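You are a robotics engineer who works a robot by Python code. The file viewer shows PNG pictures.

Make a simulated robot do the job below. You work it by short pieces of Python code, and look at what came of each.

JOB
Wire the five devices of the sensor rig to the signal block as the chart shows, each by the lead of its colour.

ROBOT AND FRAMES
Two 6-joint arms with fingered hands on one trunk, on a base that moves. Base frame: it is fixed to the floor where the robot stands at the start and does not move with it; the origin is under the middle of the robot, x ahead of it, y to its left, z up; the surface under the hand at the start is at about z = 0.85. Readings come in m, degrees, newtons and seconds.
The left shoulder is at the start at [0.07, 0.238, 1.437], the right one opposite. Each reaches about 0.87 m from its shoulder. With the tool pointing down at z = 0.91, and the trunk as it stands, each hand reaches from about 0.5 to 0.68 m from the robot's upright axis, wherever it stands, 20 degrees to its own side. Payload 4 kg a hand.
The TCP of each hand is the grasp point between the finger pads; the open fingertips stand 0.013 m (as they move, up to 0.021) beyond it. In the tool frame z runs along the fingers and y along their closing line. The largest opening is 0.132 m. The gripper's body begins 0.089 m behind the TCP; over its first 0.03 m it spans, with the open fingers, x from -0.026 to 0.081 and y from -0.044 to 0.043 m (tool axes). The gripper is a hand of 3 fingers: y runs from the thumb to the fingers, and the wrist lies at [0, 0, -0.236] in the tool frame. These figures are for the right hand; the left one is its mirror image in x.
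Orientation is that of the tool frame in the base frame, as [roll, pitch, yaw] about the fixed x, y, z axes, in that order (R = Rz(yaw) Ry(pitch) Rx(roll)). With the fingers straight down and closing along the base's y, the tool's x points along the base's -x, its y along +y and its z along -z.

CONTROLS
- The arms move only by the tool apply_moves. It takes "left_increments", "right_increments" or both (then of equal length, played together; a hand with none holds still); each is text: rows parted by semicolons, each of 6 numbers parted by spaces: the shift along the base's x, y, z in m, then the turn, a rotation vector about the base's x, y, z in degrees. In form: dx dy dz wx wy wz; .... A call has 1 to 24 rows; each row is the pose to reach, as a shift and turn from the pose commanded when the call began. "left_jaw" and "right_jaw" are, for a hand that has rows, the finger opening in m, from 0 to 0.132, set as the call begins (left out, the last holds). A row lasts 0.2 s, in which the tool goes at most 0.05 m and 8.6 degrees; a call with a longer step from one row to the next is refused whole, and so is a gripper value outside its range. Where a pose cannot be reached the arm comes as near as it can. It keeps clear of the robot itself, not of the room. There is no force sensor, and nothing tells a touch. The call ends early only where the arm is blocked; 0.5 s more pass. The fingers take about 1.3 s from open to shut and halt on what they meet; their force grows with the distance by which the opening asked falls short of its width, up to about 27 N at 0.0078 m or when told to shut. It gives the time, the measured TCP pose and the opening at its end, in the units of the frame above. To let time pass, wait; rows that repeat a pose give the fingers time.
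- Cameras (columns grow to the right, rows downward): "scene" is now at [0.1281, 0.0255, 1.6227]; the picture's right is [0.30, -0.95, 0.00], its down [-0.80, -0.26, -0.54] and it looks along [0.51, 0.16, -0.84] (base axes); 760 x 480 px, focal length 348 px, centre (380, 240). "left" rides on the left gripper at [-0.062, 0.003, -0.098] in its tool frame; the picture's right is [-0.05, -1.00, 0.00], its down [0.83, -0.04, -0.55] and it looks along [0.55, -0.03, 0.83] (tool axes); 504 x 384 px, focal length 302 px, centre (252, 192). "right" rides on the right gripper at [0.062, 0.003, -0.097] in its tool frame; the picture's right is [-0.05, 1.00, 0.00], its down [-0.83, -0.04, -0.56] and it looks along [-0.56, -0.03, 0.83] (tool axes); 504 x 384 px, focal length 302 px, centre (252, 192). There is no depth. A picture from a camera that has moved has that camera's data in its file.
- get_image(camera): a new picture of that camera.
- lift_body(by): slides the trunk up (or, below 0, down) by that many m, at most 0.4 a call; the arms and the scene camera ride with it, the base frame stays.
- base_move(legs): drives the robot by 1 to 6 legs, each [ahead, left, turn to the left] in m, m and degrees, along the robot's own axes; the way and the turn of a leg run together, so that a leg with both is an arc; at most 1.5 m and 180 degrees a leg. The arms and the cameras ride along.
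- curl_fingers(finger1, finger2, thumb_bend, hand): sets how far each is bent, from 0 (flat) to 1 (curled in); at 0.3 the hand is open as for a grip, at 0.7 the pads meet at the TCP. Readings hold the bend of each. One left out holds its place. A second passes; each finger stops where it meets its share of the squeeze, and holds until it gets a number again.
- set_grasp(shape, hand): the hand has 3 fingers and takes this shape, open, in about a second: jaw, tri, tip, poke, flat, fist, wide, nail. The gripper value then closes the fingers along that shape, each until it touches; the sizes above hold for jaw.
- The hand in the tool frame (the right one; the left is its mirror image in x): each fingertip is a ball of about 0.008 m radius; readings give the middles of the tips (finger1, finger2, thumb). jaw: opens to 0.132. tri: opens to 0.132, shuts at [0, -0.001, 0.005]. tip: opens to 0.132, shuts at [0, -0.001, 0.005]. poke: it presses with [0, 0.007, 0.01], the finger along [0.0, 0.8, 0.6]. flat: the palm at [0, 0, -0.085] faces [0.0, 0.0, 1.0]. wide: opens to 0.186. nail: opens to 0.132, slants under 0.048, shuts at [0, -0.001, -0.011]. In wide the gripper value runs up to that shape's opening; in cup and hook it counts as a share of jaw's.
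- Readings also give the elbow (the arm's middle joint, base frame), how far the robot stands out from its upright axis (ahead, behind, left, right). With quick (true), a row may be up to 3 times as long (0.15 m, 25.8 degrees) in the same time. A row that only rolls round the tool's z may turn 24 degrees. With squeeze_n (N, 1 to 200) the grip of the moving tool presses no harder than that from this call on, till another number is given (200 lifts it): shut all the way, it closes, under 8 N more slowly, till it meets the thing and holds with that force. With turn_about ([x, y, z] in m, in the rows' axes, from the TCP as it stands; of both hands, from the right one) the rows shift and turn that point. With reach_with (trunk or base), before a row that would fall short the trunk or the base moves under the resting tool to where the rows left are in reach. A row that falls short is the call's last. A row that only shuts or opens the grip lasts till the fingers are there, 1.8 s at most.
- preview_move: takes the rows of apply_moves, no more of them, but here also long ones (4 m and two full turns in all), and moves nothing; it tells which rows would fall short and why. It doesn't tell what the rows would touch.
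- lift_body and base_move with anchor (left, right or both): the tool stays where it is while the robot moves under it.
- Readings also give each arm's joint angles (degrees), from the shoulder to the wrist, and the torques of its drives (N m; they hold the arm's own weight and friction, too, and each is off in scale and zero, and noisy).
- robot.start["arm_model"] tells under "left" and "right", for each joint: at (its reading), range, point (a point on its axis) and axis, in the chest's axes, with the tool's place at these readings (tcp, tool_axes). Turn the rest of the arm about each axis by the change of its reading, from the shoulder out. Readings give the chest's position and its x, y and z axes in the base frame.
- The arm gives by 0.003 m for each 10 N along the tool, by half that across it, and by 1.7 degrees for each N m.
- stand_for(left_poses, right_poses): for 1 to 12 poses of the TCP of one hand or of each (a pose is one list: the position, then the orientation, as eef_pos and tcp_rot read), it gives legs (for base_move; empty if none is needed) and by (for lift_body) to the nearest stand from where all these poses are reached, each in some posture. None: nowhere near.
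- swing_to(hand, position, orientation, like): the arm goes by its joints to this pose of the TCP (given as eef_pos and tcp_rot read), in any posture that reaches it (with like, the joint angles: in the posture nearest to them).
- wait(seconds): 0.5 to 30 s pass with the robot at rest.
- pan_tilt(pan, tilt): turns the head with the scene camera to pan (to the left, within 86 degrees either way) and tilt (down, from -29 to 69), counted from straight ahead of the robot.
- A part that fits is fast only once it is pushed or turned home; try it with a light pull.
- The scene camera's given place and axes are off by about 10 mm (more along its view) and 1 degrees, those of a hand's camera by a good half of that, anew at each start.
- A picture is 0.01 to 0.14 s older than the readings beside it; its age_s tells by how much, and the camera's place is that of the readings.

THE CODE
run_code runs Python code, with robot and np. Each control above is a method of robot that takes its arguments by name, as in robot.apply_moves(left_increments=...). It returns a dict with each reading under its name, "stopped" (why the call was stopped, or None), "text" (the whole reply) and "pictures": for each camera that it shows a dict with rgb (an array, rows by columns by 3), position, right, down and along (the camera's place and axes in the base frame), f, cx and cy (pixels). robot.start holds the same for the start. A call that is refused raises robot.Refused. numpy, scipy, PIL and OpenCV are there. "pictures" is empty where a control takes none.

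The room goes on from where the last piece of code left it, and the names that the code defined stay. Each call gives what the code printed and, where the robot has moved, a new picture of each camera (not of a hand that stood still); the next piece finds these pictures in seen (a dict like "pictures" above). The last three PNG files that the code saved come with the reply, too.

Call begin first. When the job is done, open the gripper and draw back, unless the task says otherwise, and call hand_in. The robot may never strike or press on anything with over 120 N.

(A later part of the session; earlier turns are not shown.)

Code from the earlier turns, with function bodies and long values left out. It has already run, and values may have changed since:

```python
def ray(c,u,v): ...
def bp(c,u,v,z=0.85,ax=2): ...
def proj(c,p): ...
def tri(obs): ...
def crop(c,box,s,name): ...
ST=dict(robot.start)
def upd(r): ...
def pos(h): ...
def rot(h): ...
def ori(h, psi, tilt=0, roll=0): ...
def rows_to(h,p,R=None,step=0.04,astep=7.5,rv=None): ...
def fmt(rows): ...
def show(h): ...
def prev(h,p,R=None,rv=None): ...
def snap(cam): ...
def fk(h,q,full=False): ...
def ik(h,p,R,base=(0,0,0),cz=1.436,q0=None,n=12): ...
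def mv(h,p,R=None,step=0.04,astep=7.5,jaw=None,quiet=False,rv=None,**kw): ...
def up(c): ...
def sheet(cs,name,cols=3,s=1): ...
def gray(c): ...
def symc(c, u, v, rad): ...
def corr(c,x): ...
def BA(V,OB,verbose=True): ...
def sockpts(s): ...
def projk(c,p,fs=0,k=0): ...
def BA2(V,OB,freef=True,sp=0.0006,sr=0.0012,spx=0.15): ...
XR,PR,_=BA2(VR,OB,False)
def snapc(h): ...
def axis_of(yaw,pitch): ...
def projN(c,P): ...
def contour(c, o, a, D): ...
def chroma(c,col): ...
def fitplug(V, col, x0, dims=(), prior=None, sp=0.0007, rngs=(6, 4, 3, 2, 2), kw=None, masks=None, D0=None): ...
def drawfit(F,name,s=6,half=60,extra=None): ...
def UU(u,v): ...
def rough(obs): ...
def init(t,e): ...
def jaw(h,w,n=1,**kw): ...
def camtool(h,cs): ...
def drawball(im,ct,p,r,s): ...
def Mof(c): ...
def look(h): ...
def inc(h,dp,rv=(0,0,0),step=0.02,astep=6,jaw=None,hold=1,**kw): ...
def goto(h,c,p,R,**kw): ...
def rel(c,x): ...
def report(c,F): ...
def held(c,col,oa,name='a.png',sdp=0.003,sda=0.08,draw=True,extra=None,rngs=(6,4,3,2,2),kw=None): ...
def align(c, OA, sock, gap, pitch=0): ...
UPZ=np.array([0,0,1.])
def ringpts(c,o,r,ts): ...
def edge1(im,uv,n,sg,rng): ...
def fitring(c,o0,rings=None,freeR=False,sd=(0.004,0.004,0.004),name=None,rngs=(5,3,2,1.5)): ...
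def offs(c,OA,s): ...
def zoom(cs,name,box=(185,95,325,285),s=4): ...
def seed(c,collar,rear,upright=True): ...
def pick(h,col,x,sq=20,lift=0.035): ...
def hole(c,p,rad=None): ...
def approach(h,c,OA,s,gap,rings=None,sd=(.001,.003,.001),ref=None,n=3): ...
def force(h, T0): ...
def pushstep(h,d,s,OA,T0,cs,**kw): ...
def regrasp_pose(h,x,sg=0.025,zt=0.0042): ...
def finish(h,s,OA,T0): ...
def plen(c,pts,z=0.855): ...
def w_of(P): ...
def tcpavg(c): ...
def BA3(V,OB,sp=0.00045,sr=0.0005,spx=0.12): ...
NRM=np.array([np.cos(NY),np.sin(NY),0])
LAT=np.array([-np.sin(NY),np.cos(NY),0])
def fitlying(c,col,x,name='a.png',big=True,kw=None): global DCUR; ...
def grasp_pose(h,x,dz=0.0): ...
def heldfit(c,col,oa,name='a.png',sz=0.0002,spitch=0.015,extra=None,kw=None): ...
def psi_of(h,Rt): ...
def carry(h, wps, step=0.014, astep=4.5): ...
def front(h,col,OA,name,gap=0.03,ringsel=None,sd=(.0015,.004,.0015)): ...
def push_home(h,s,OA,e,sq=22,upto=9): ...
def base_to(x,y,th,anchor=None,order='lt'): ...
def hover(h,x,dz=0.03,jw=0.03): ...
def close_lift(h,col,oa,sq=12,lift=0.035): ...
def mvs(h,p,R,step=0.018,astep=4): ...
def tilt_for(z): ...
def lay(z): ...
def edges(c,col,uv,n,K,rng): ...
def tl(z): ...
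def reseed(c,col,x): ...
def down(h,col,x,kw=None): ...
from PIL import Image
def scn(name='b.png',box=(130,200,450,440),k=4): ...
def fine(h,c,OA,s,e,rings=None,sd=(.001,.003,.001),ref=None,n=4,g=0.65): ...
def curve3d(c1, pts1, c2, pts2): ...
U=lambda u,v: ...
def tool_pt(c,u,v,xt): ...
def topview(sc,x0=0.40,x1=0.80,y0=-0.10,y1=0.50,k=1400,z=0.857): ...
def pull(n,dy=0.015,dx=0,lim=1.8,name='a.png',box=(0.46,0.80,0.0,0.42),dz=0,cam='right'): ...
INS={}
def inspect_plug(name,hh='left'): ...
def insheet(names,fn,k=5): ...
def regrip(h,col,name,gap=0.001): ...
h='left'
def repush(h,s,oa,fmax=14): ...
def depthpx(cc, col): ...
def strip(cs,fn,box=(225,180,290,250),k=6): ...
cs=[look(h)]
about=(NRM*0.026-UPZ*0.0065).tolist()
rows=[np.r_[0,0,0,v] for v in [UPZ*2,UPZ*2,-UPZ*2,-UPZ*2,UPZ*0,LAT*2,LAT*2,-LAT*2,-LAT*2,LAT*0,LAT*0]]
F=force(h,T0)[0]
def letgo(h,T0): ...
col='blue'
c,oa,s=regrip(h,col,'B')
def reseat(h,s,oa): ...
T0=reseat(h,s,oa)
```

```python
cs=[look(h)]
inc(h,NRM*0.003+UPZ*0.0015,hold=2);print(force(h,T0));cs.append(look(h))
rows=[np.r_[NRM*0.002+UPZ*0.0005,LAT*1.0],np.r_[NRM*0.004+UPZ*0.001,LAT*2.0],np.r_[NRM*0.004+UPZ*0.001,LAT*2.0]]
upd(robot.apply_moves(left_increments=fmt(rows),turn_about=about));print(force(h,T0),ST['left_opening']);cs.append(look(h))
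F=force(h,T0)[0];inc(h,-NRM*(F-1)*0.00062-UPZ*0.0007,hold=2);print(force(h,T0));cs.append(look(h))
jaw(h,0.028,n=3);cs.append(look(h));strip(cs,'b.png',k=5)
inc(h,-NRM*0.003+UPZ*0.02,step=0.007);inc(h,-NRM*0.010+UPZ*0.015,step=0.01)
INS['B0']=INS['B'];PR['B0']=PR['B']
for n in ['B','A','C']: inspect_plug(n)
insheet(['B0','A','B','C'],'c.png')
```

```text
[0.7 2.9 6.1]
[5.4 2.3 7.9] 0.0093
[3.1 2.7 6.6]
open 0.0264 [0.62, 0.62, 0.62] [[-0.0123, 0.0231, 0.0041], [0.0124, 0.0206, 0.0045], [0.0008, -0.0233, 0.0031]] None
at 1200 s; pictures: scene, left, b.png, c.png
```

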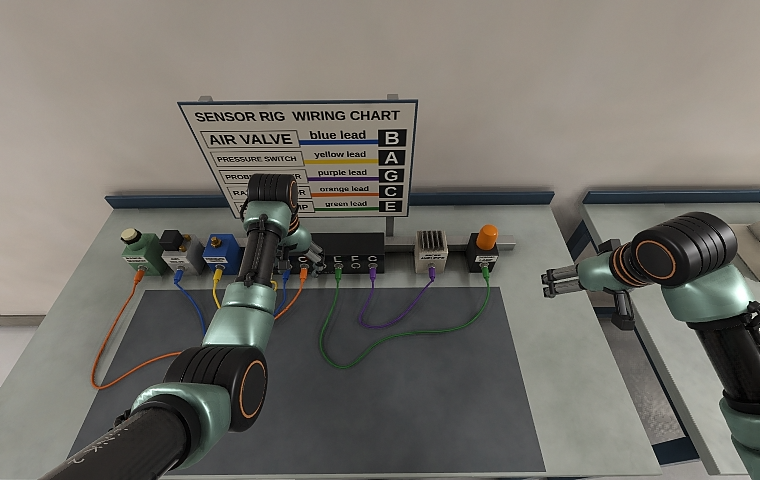

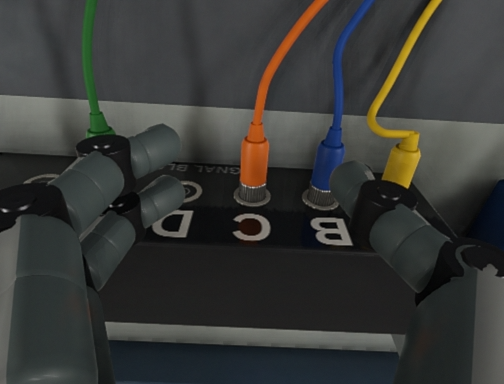

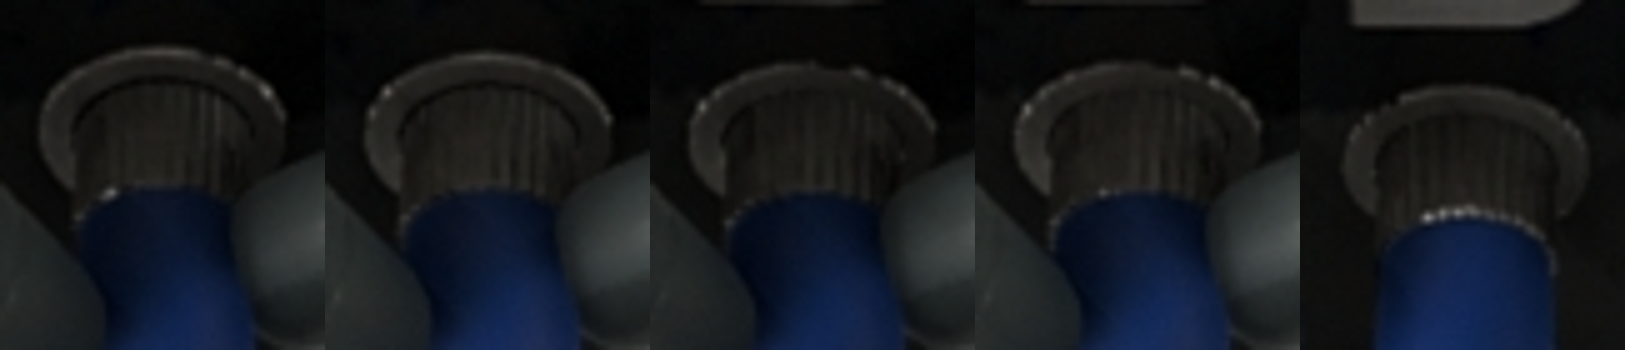

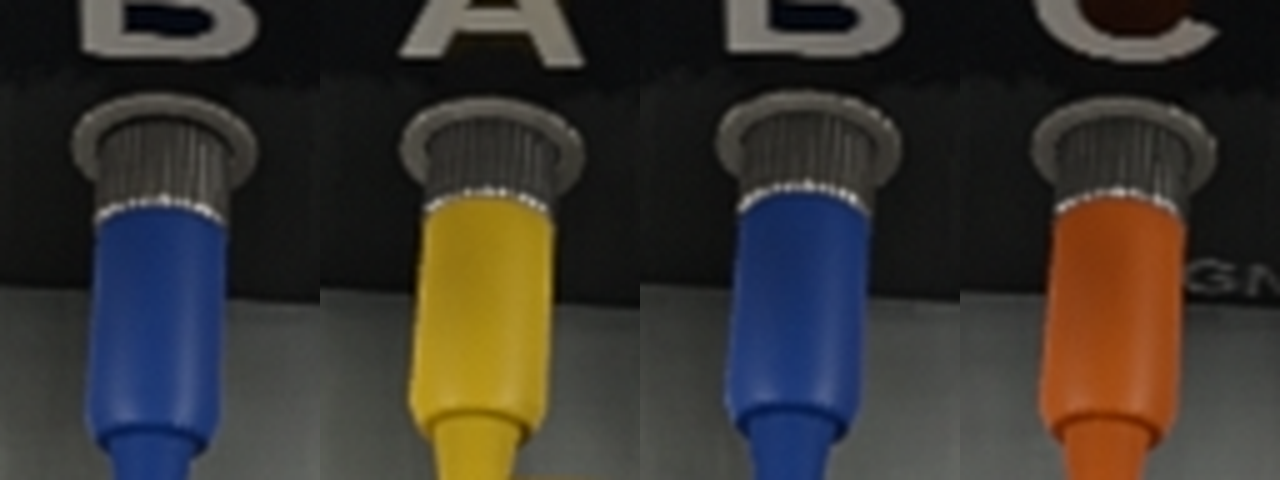

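```python
mv(h,[0.64,0.44,1.03],ori(h,2.7,15),step=0.03,quiet=True)
base_to(0.14,0.41,3)
hh='right'
mv(hh,[0.68,0.15,0.985],ori(hh,2.7,4),step=0.03,quiet=True)
INS['GL']=INS['G'];PR['GL']=PR['G']
for n in ['G','amp']:
    mv(hh,PR[n]-NRM*0.07+UPZ*0.06,ori(hh,2.7,0),step=0.03,quiet=True);inspect_plug(n,hh);mv(hh,PR[n]-NRM*0.075+UPZ*0.06,ori(hh,2.7,0),step=0.03,quiet=True)
base_to(0.145,0.28,3)
n='lamp';mv(hh,PR[n]-NRM*0.07+UPZ*0.06,ori(hh,2.7,0),step=0.03,quiet=True);inspect_plug(n,hh)
insheet(['G','amp','lamp'],'a.png',k=7)
```

```text
base [0.1434, 0.4098, 2.8] None []
base [0.1423, 0.2802, 2.7] None []
at 1216 s; pictures: scene, right, left, a.png
```

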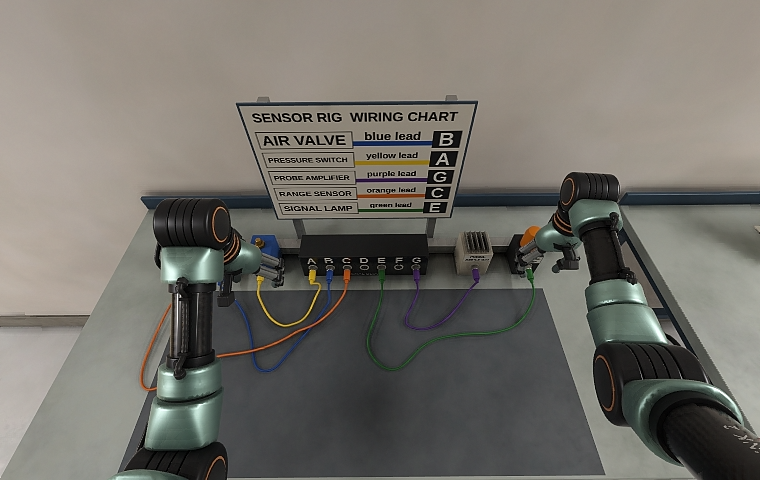

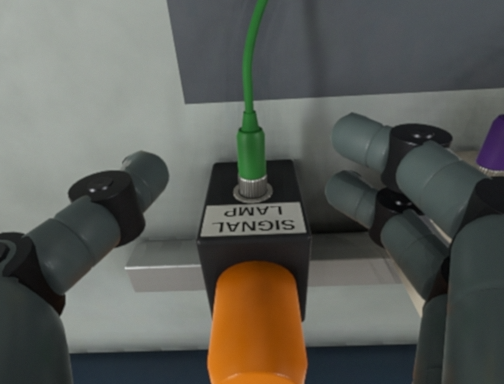

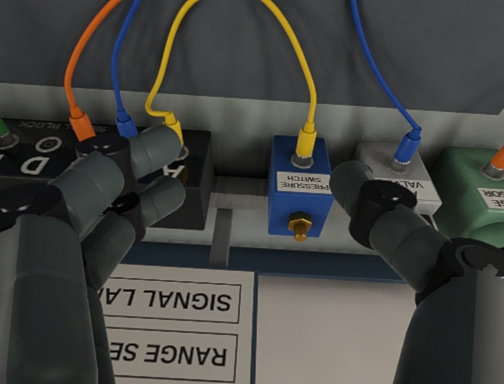

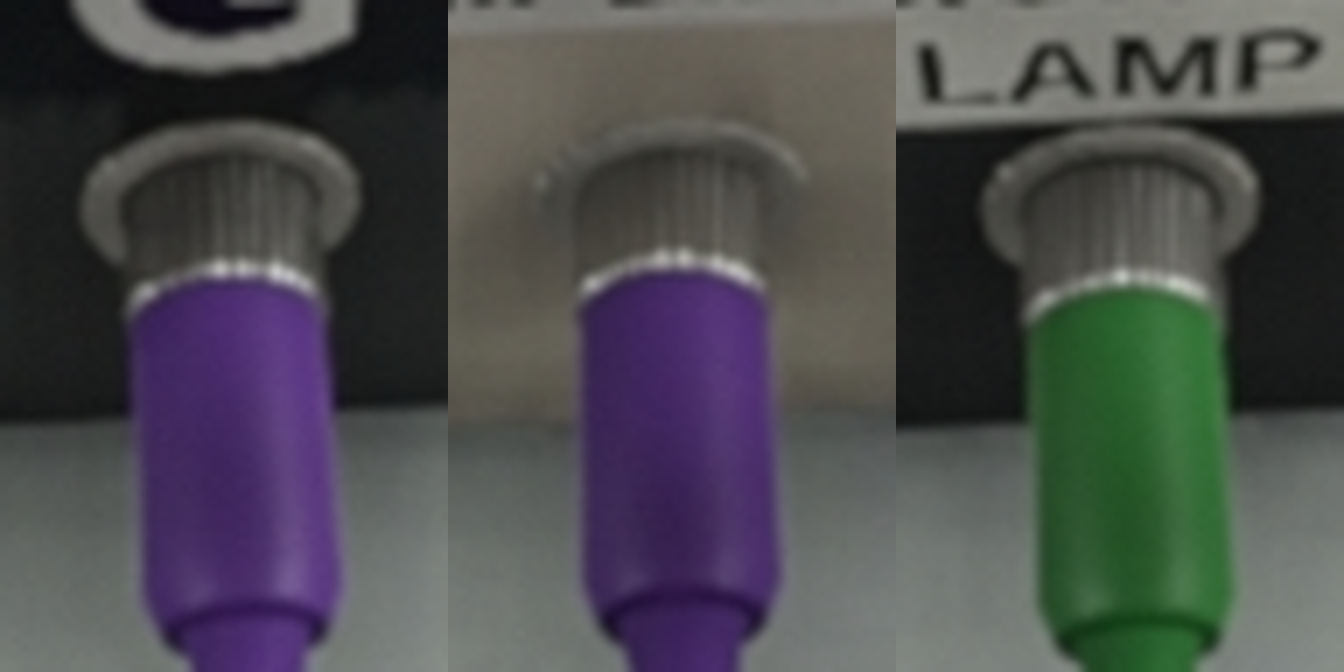

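```python
mv('right',PR['lamp']-NRM*0.08+UPZ*0.065,ori('right',2.7,0),step=0.03,quiet=True)
mv('right',[0.62,-0.08,1.07],ori('right',2.7,20),step=0.03,jaw=0.09)
mv('left',[0.60,0.63,1.07],ori('left',2.7,20),step=0.03,jaw=0.09)
base_to(-0.12,0.32,3)
upd(robot.pan_tilt(pan=0,tilt=45));upd(robot.wait(seconds=8))
sc=snap('scene');Image.fromarray(sc['rgb'][50:400,140:620]).resize((1680,1225),Image.LANCZOS).save('a.png');show('left');show('right')
```

```text
right t 1218.7 pos [ 0.6195 -0.0807  1.0697] rot [179.9, 20.0, -177.5] open 0.0871 q [-3.2, 56.3, 0.0, 123.3, 49.9, -87.1, -62.4]
left t 1220.0 pos [0.599  0.6305 1.0707] rot [180.0, -20.0, 2.7] open 0.0878 q [5.0, 33.2, 0.0, 124.3, 33.0, -104.0, -71.5]
base [-0.1227, 0.3123, 3.0] None []
left t 1231.6 pos [0.3346 0.6701 1.0711] rot [-179.9, -20.0, 2.7] open 0.0878 q [4.9, 33.3, 0.0, 124.4, 33.1, -103.9, -71.4]
right t 1231.6 pos [ 0.3575 -0.0429  1.0706] rot [179.8, 20.0, -177.5] open 0.0871 q [-3.2, 56.4, 0.0, 123.3, 49.9, -87.0, -62.5]
at 1232 s; pictures: scene, right, left, a.png
```

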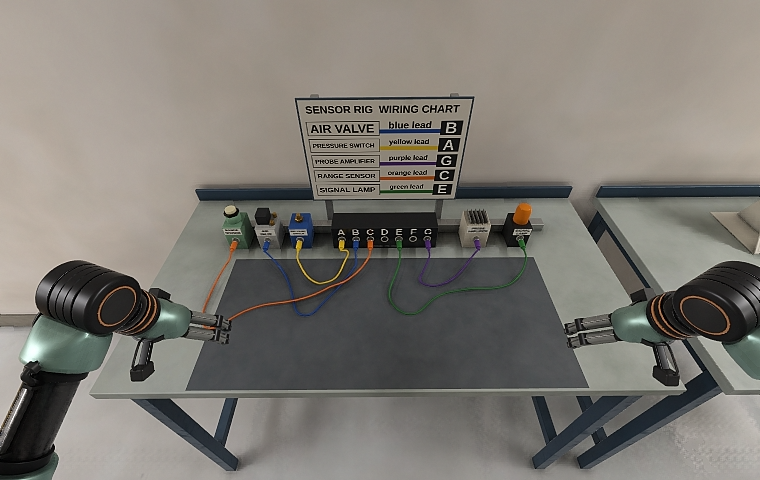

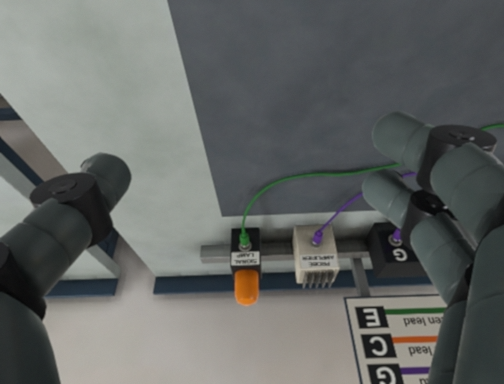

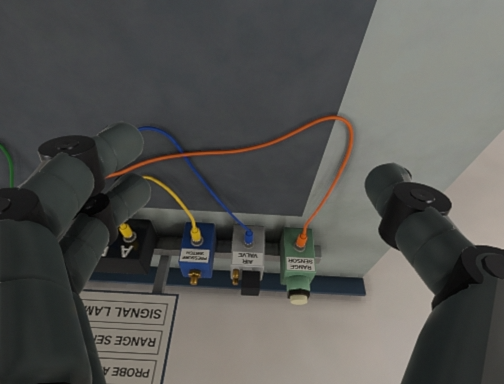

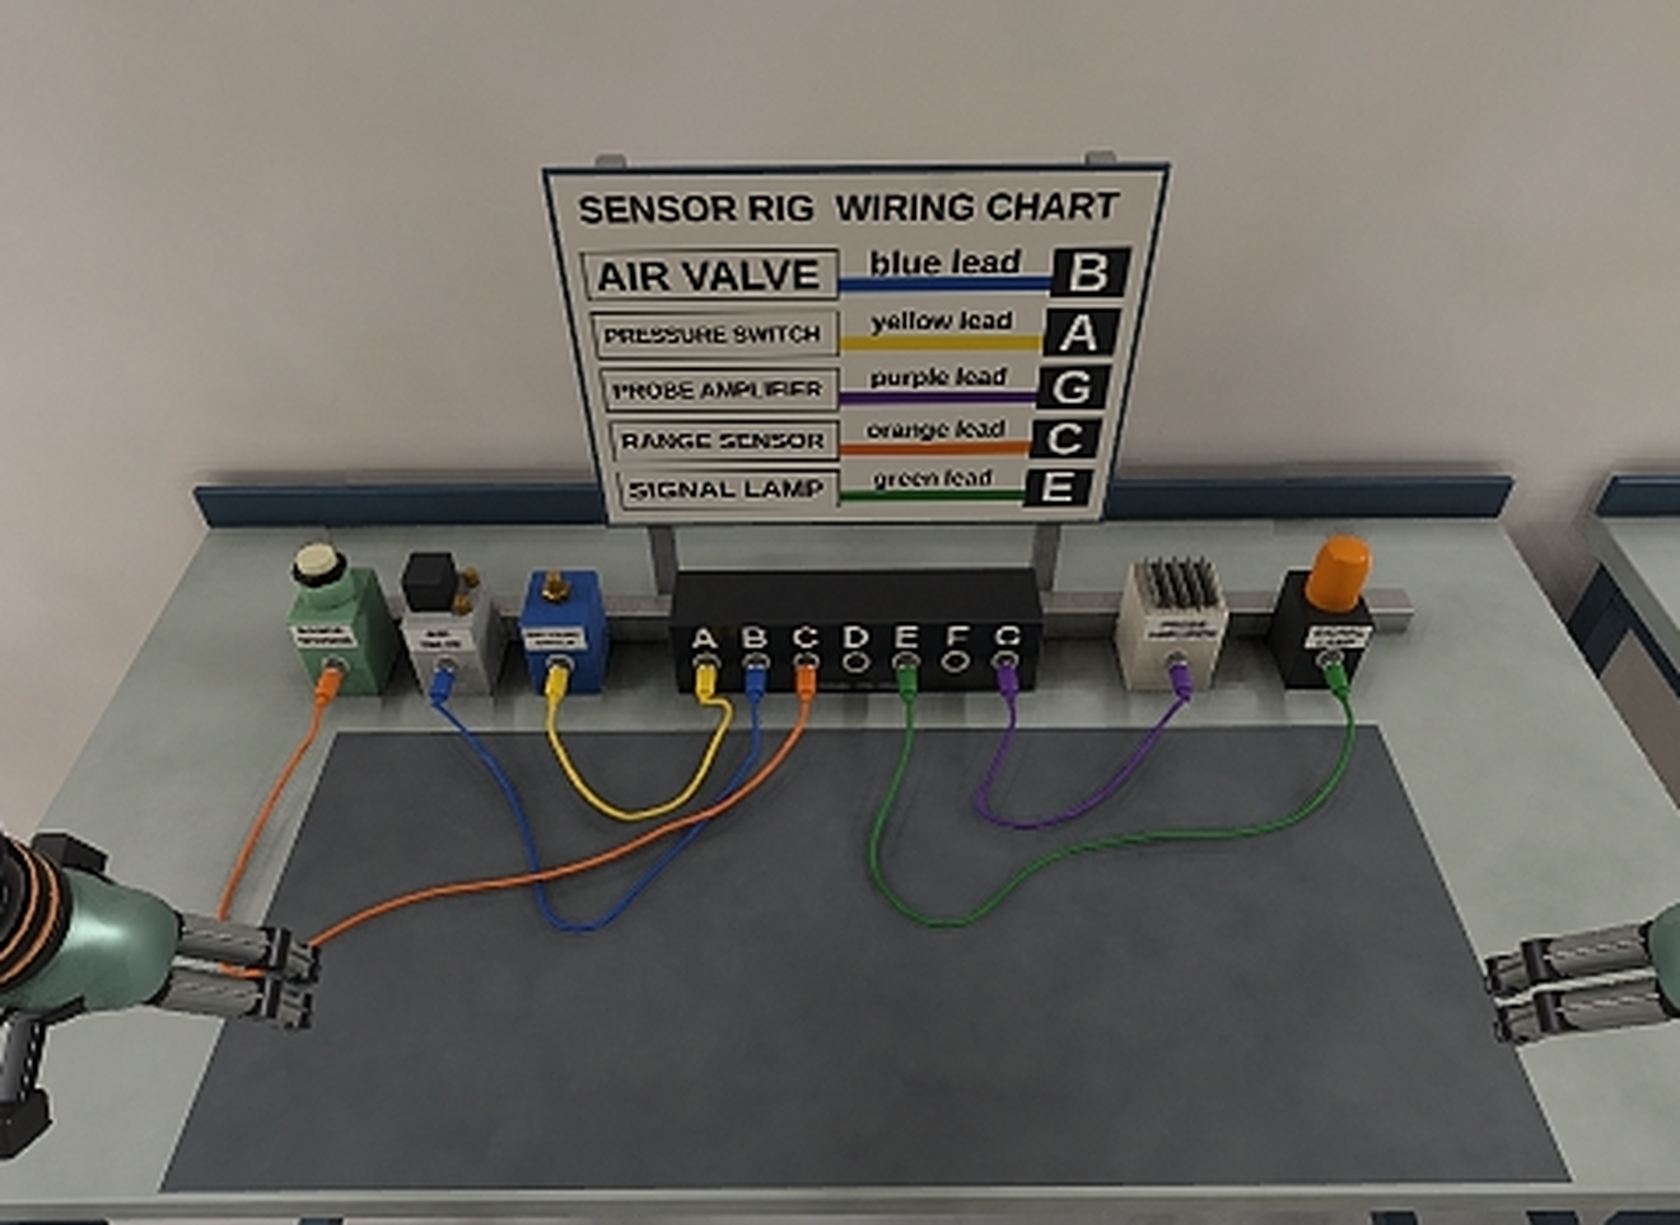

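Request:
hand_in()

```text
Handed in.
```

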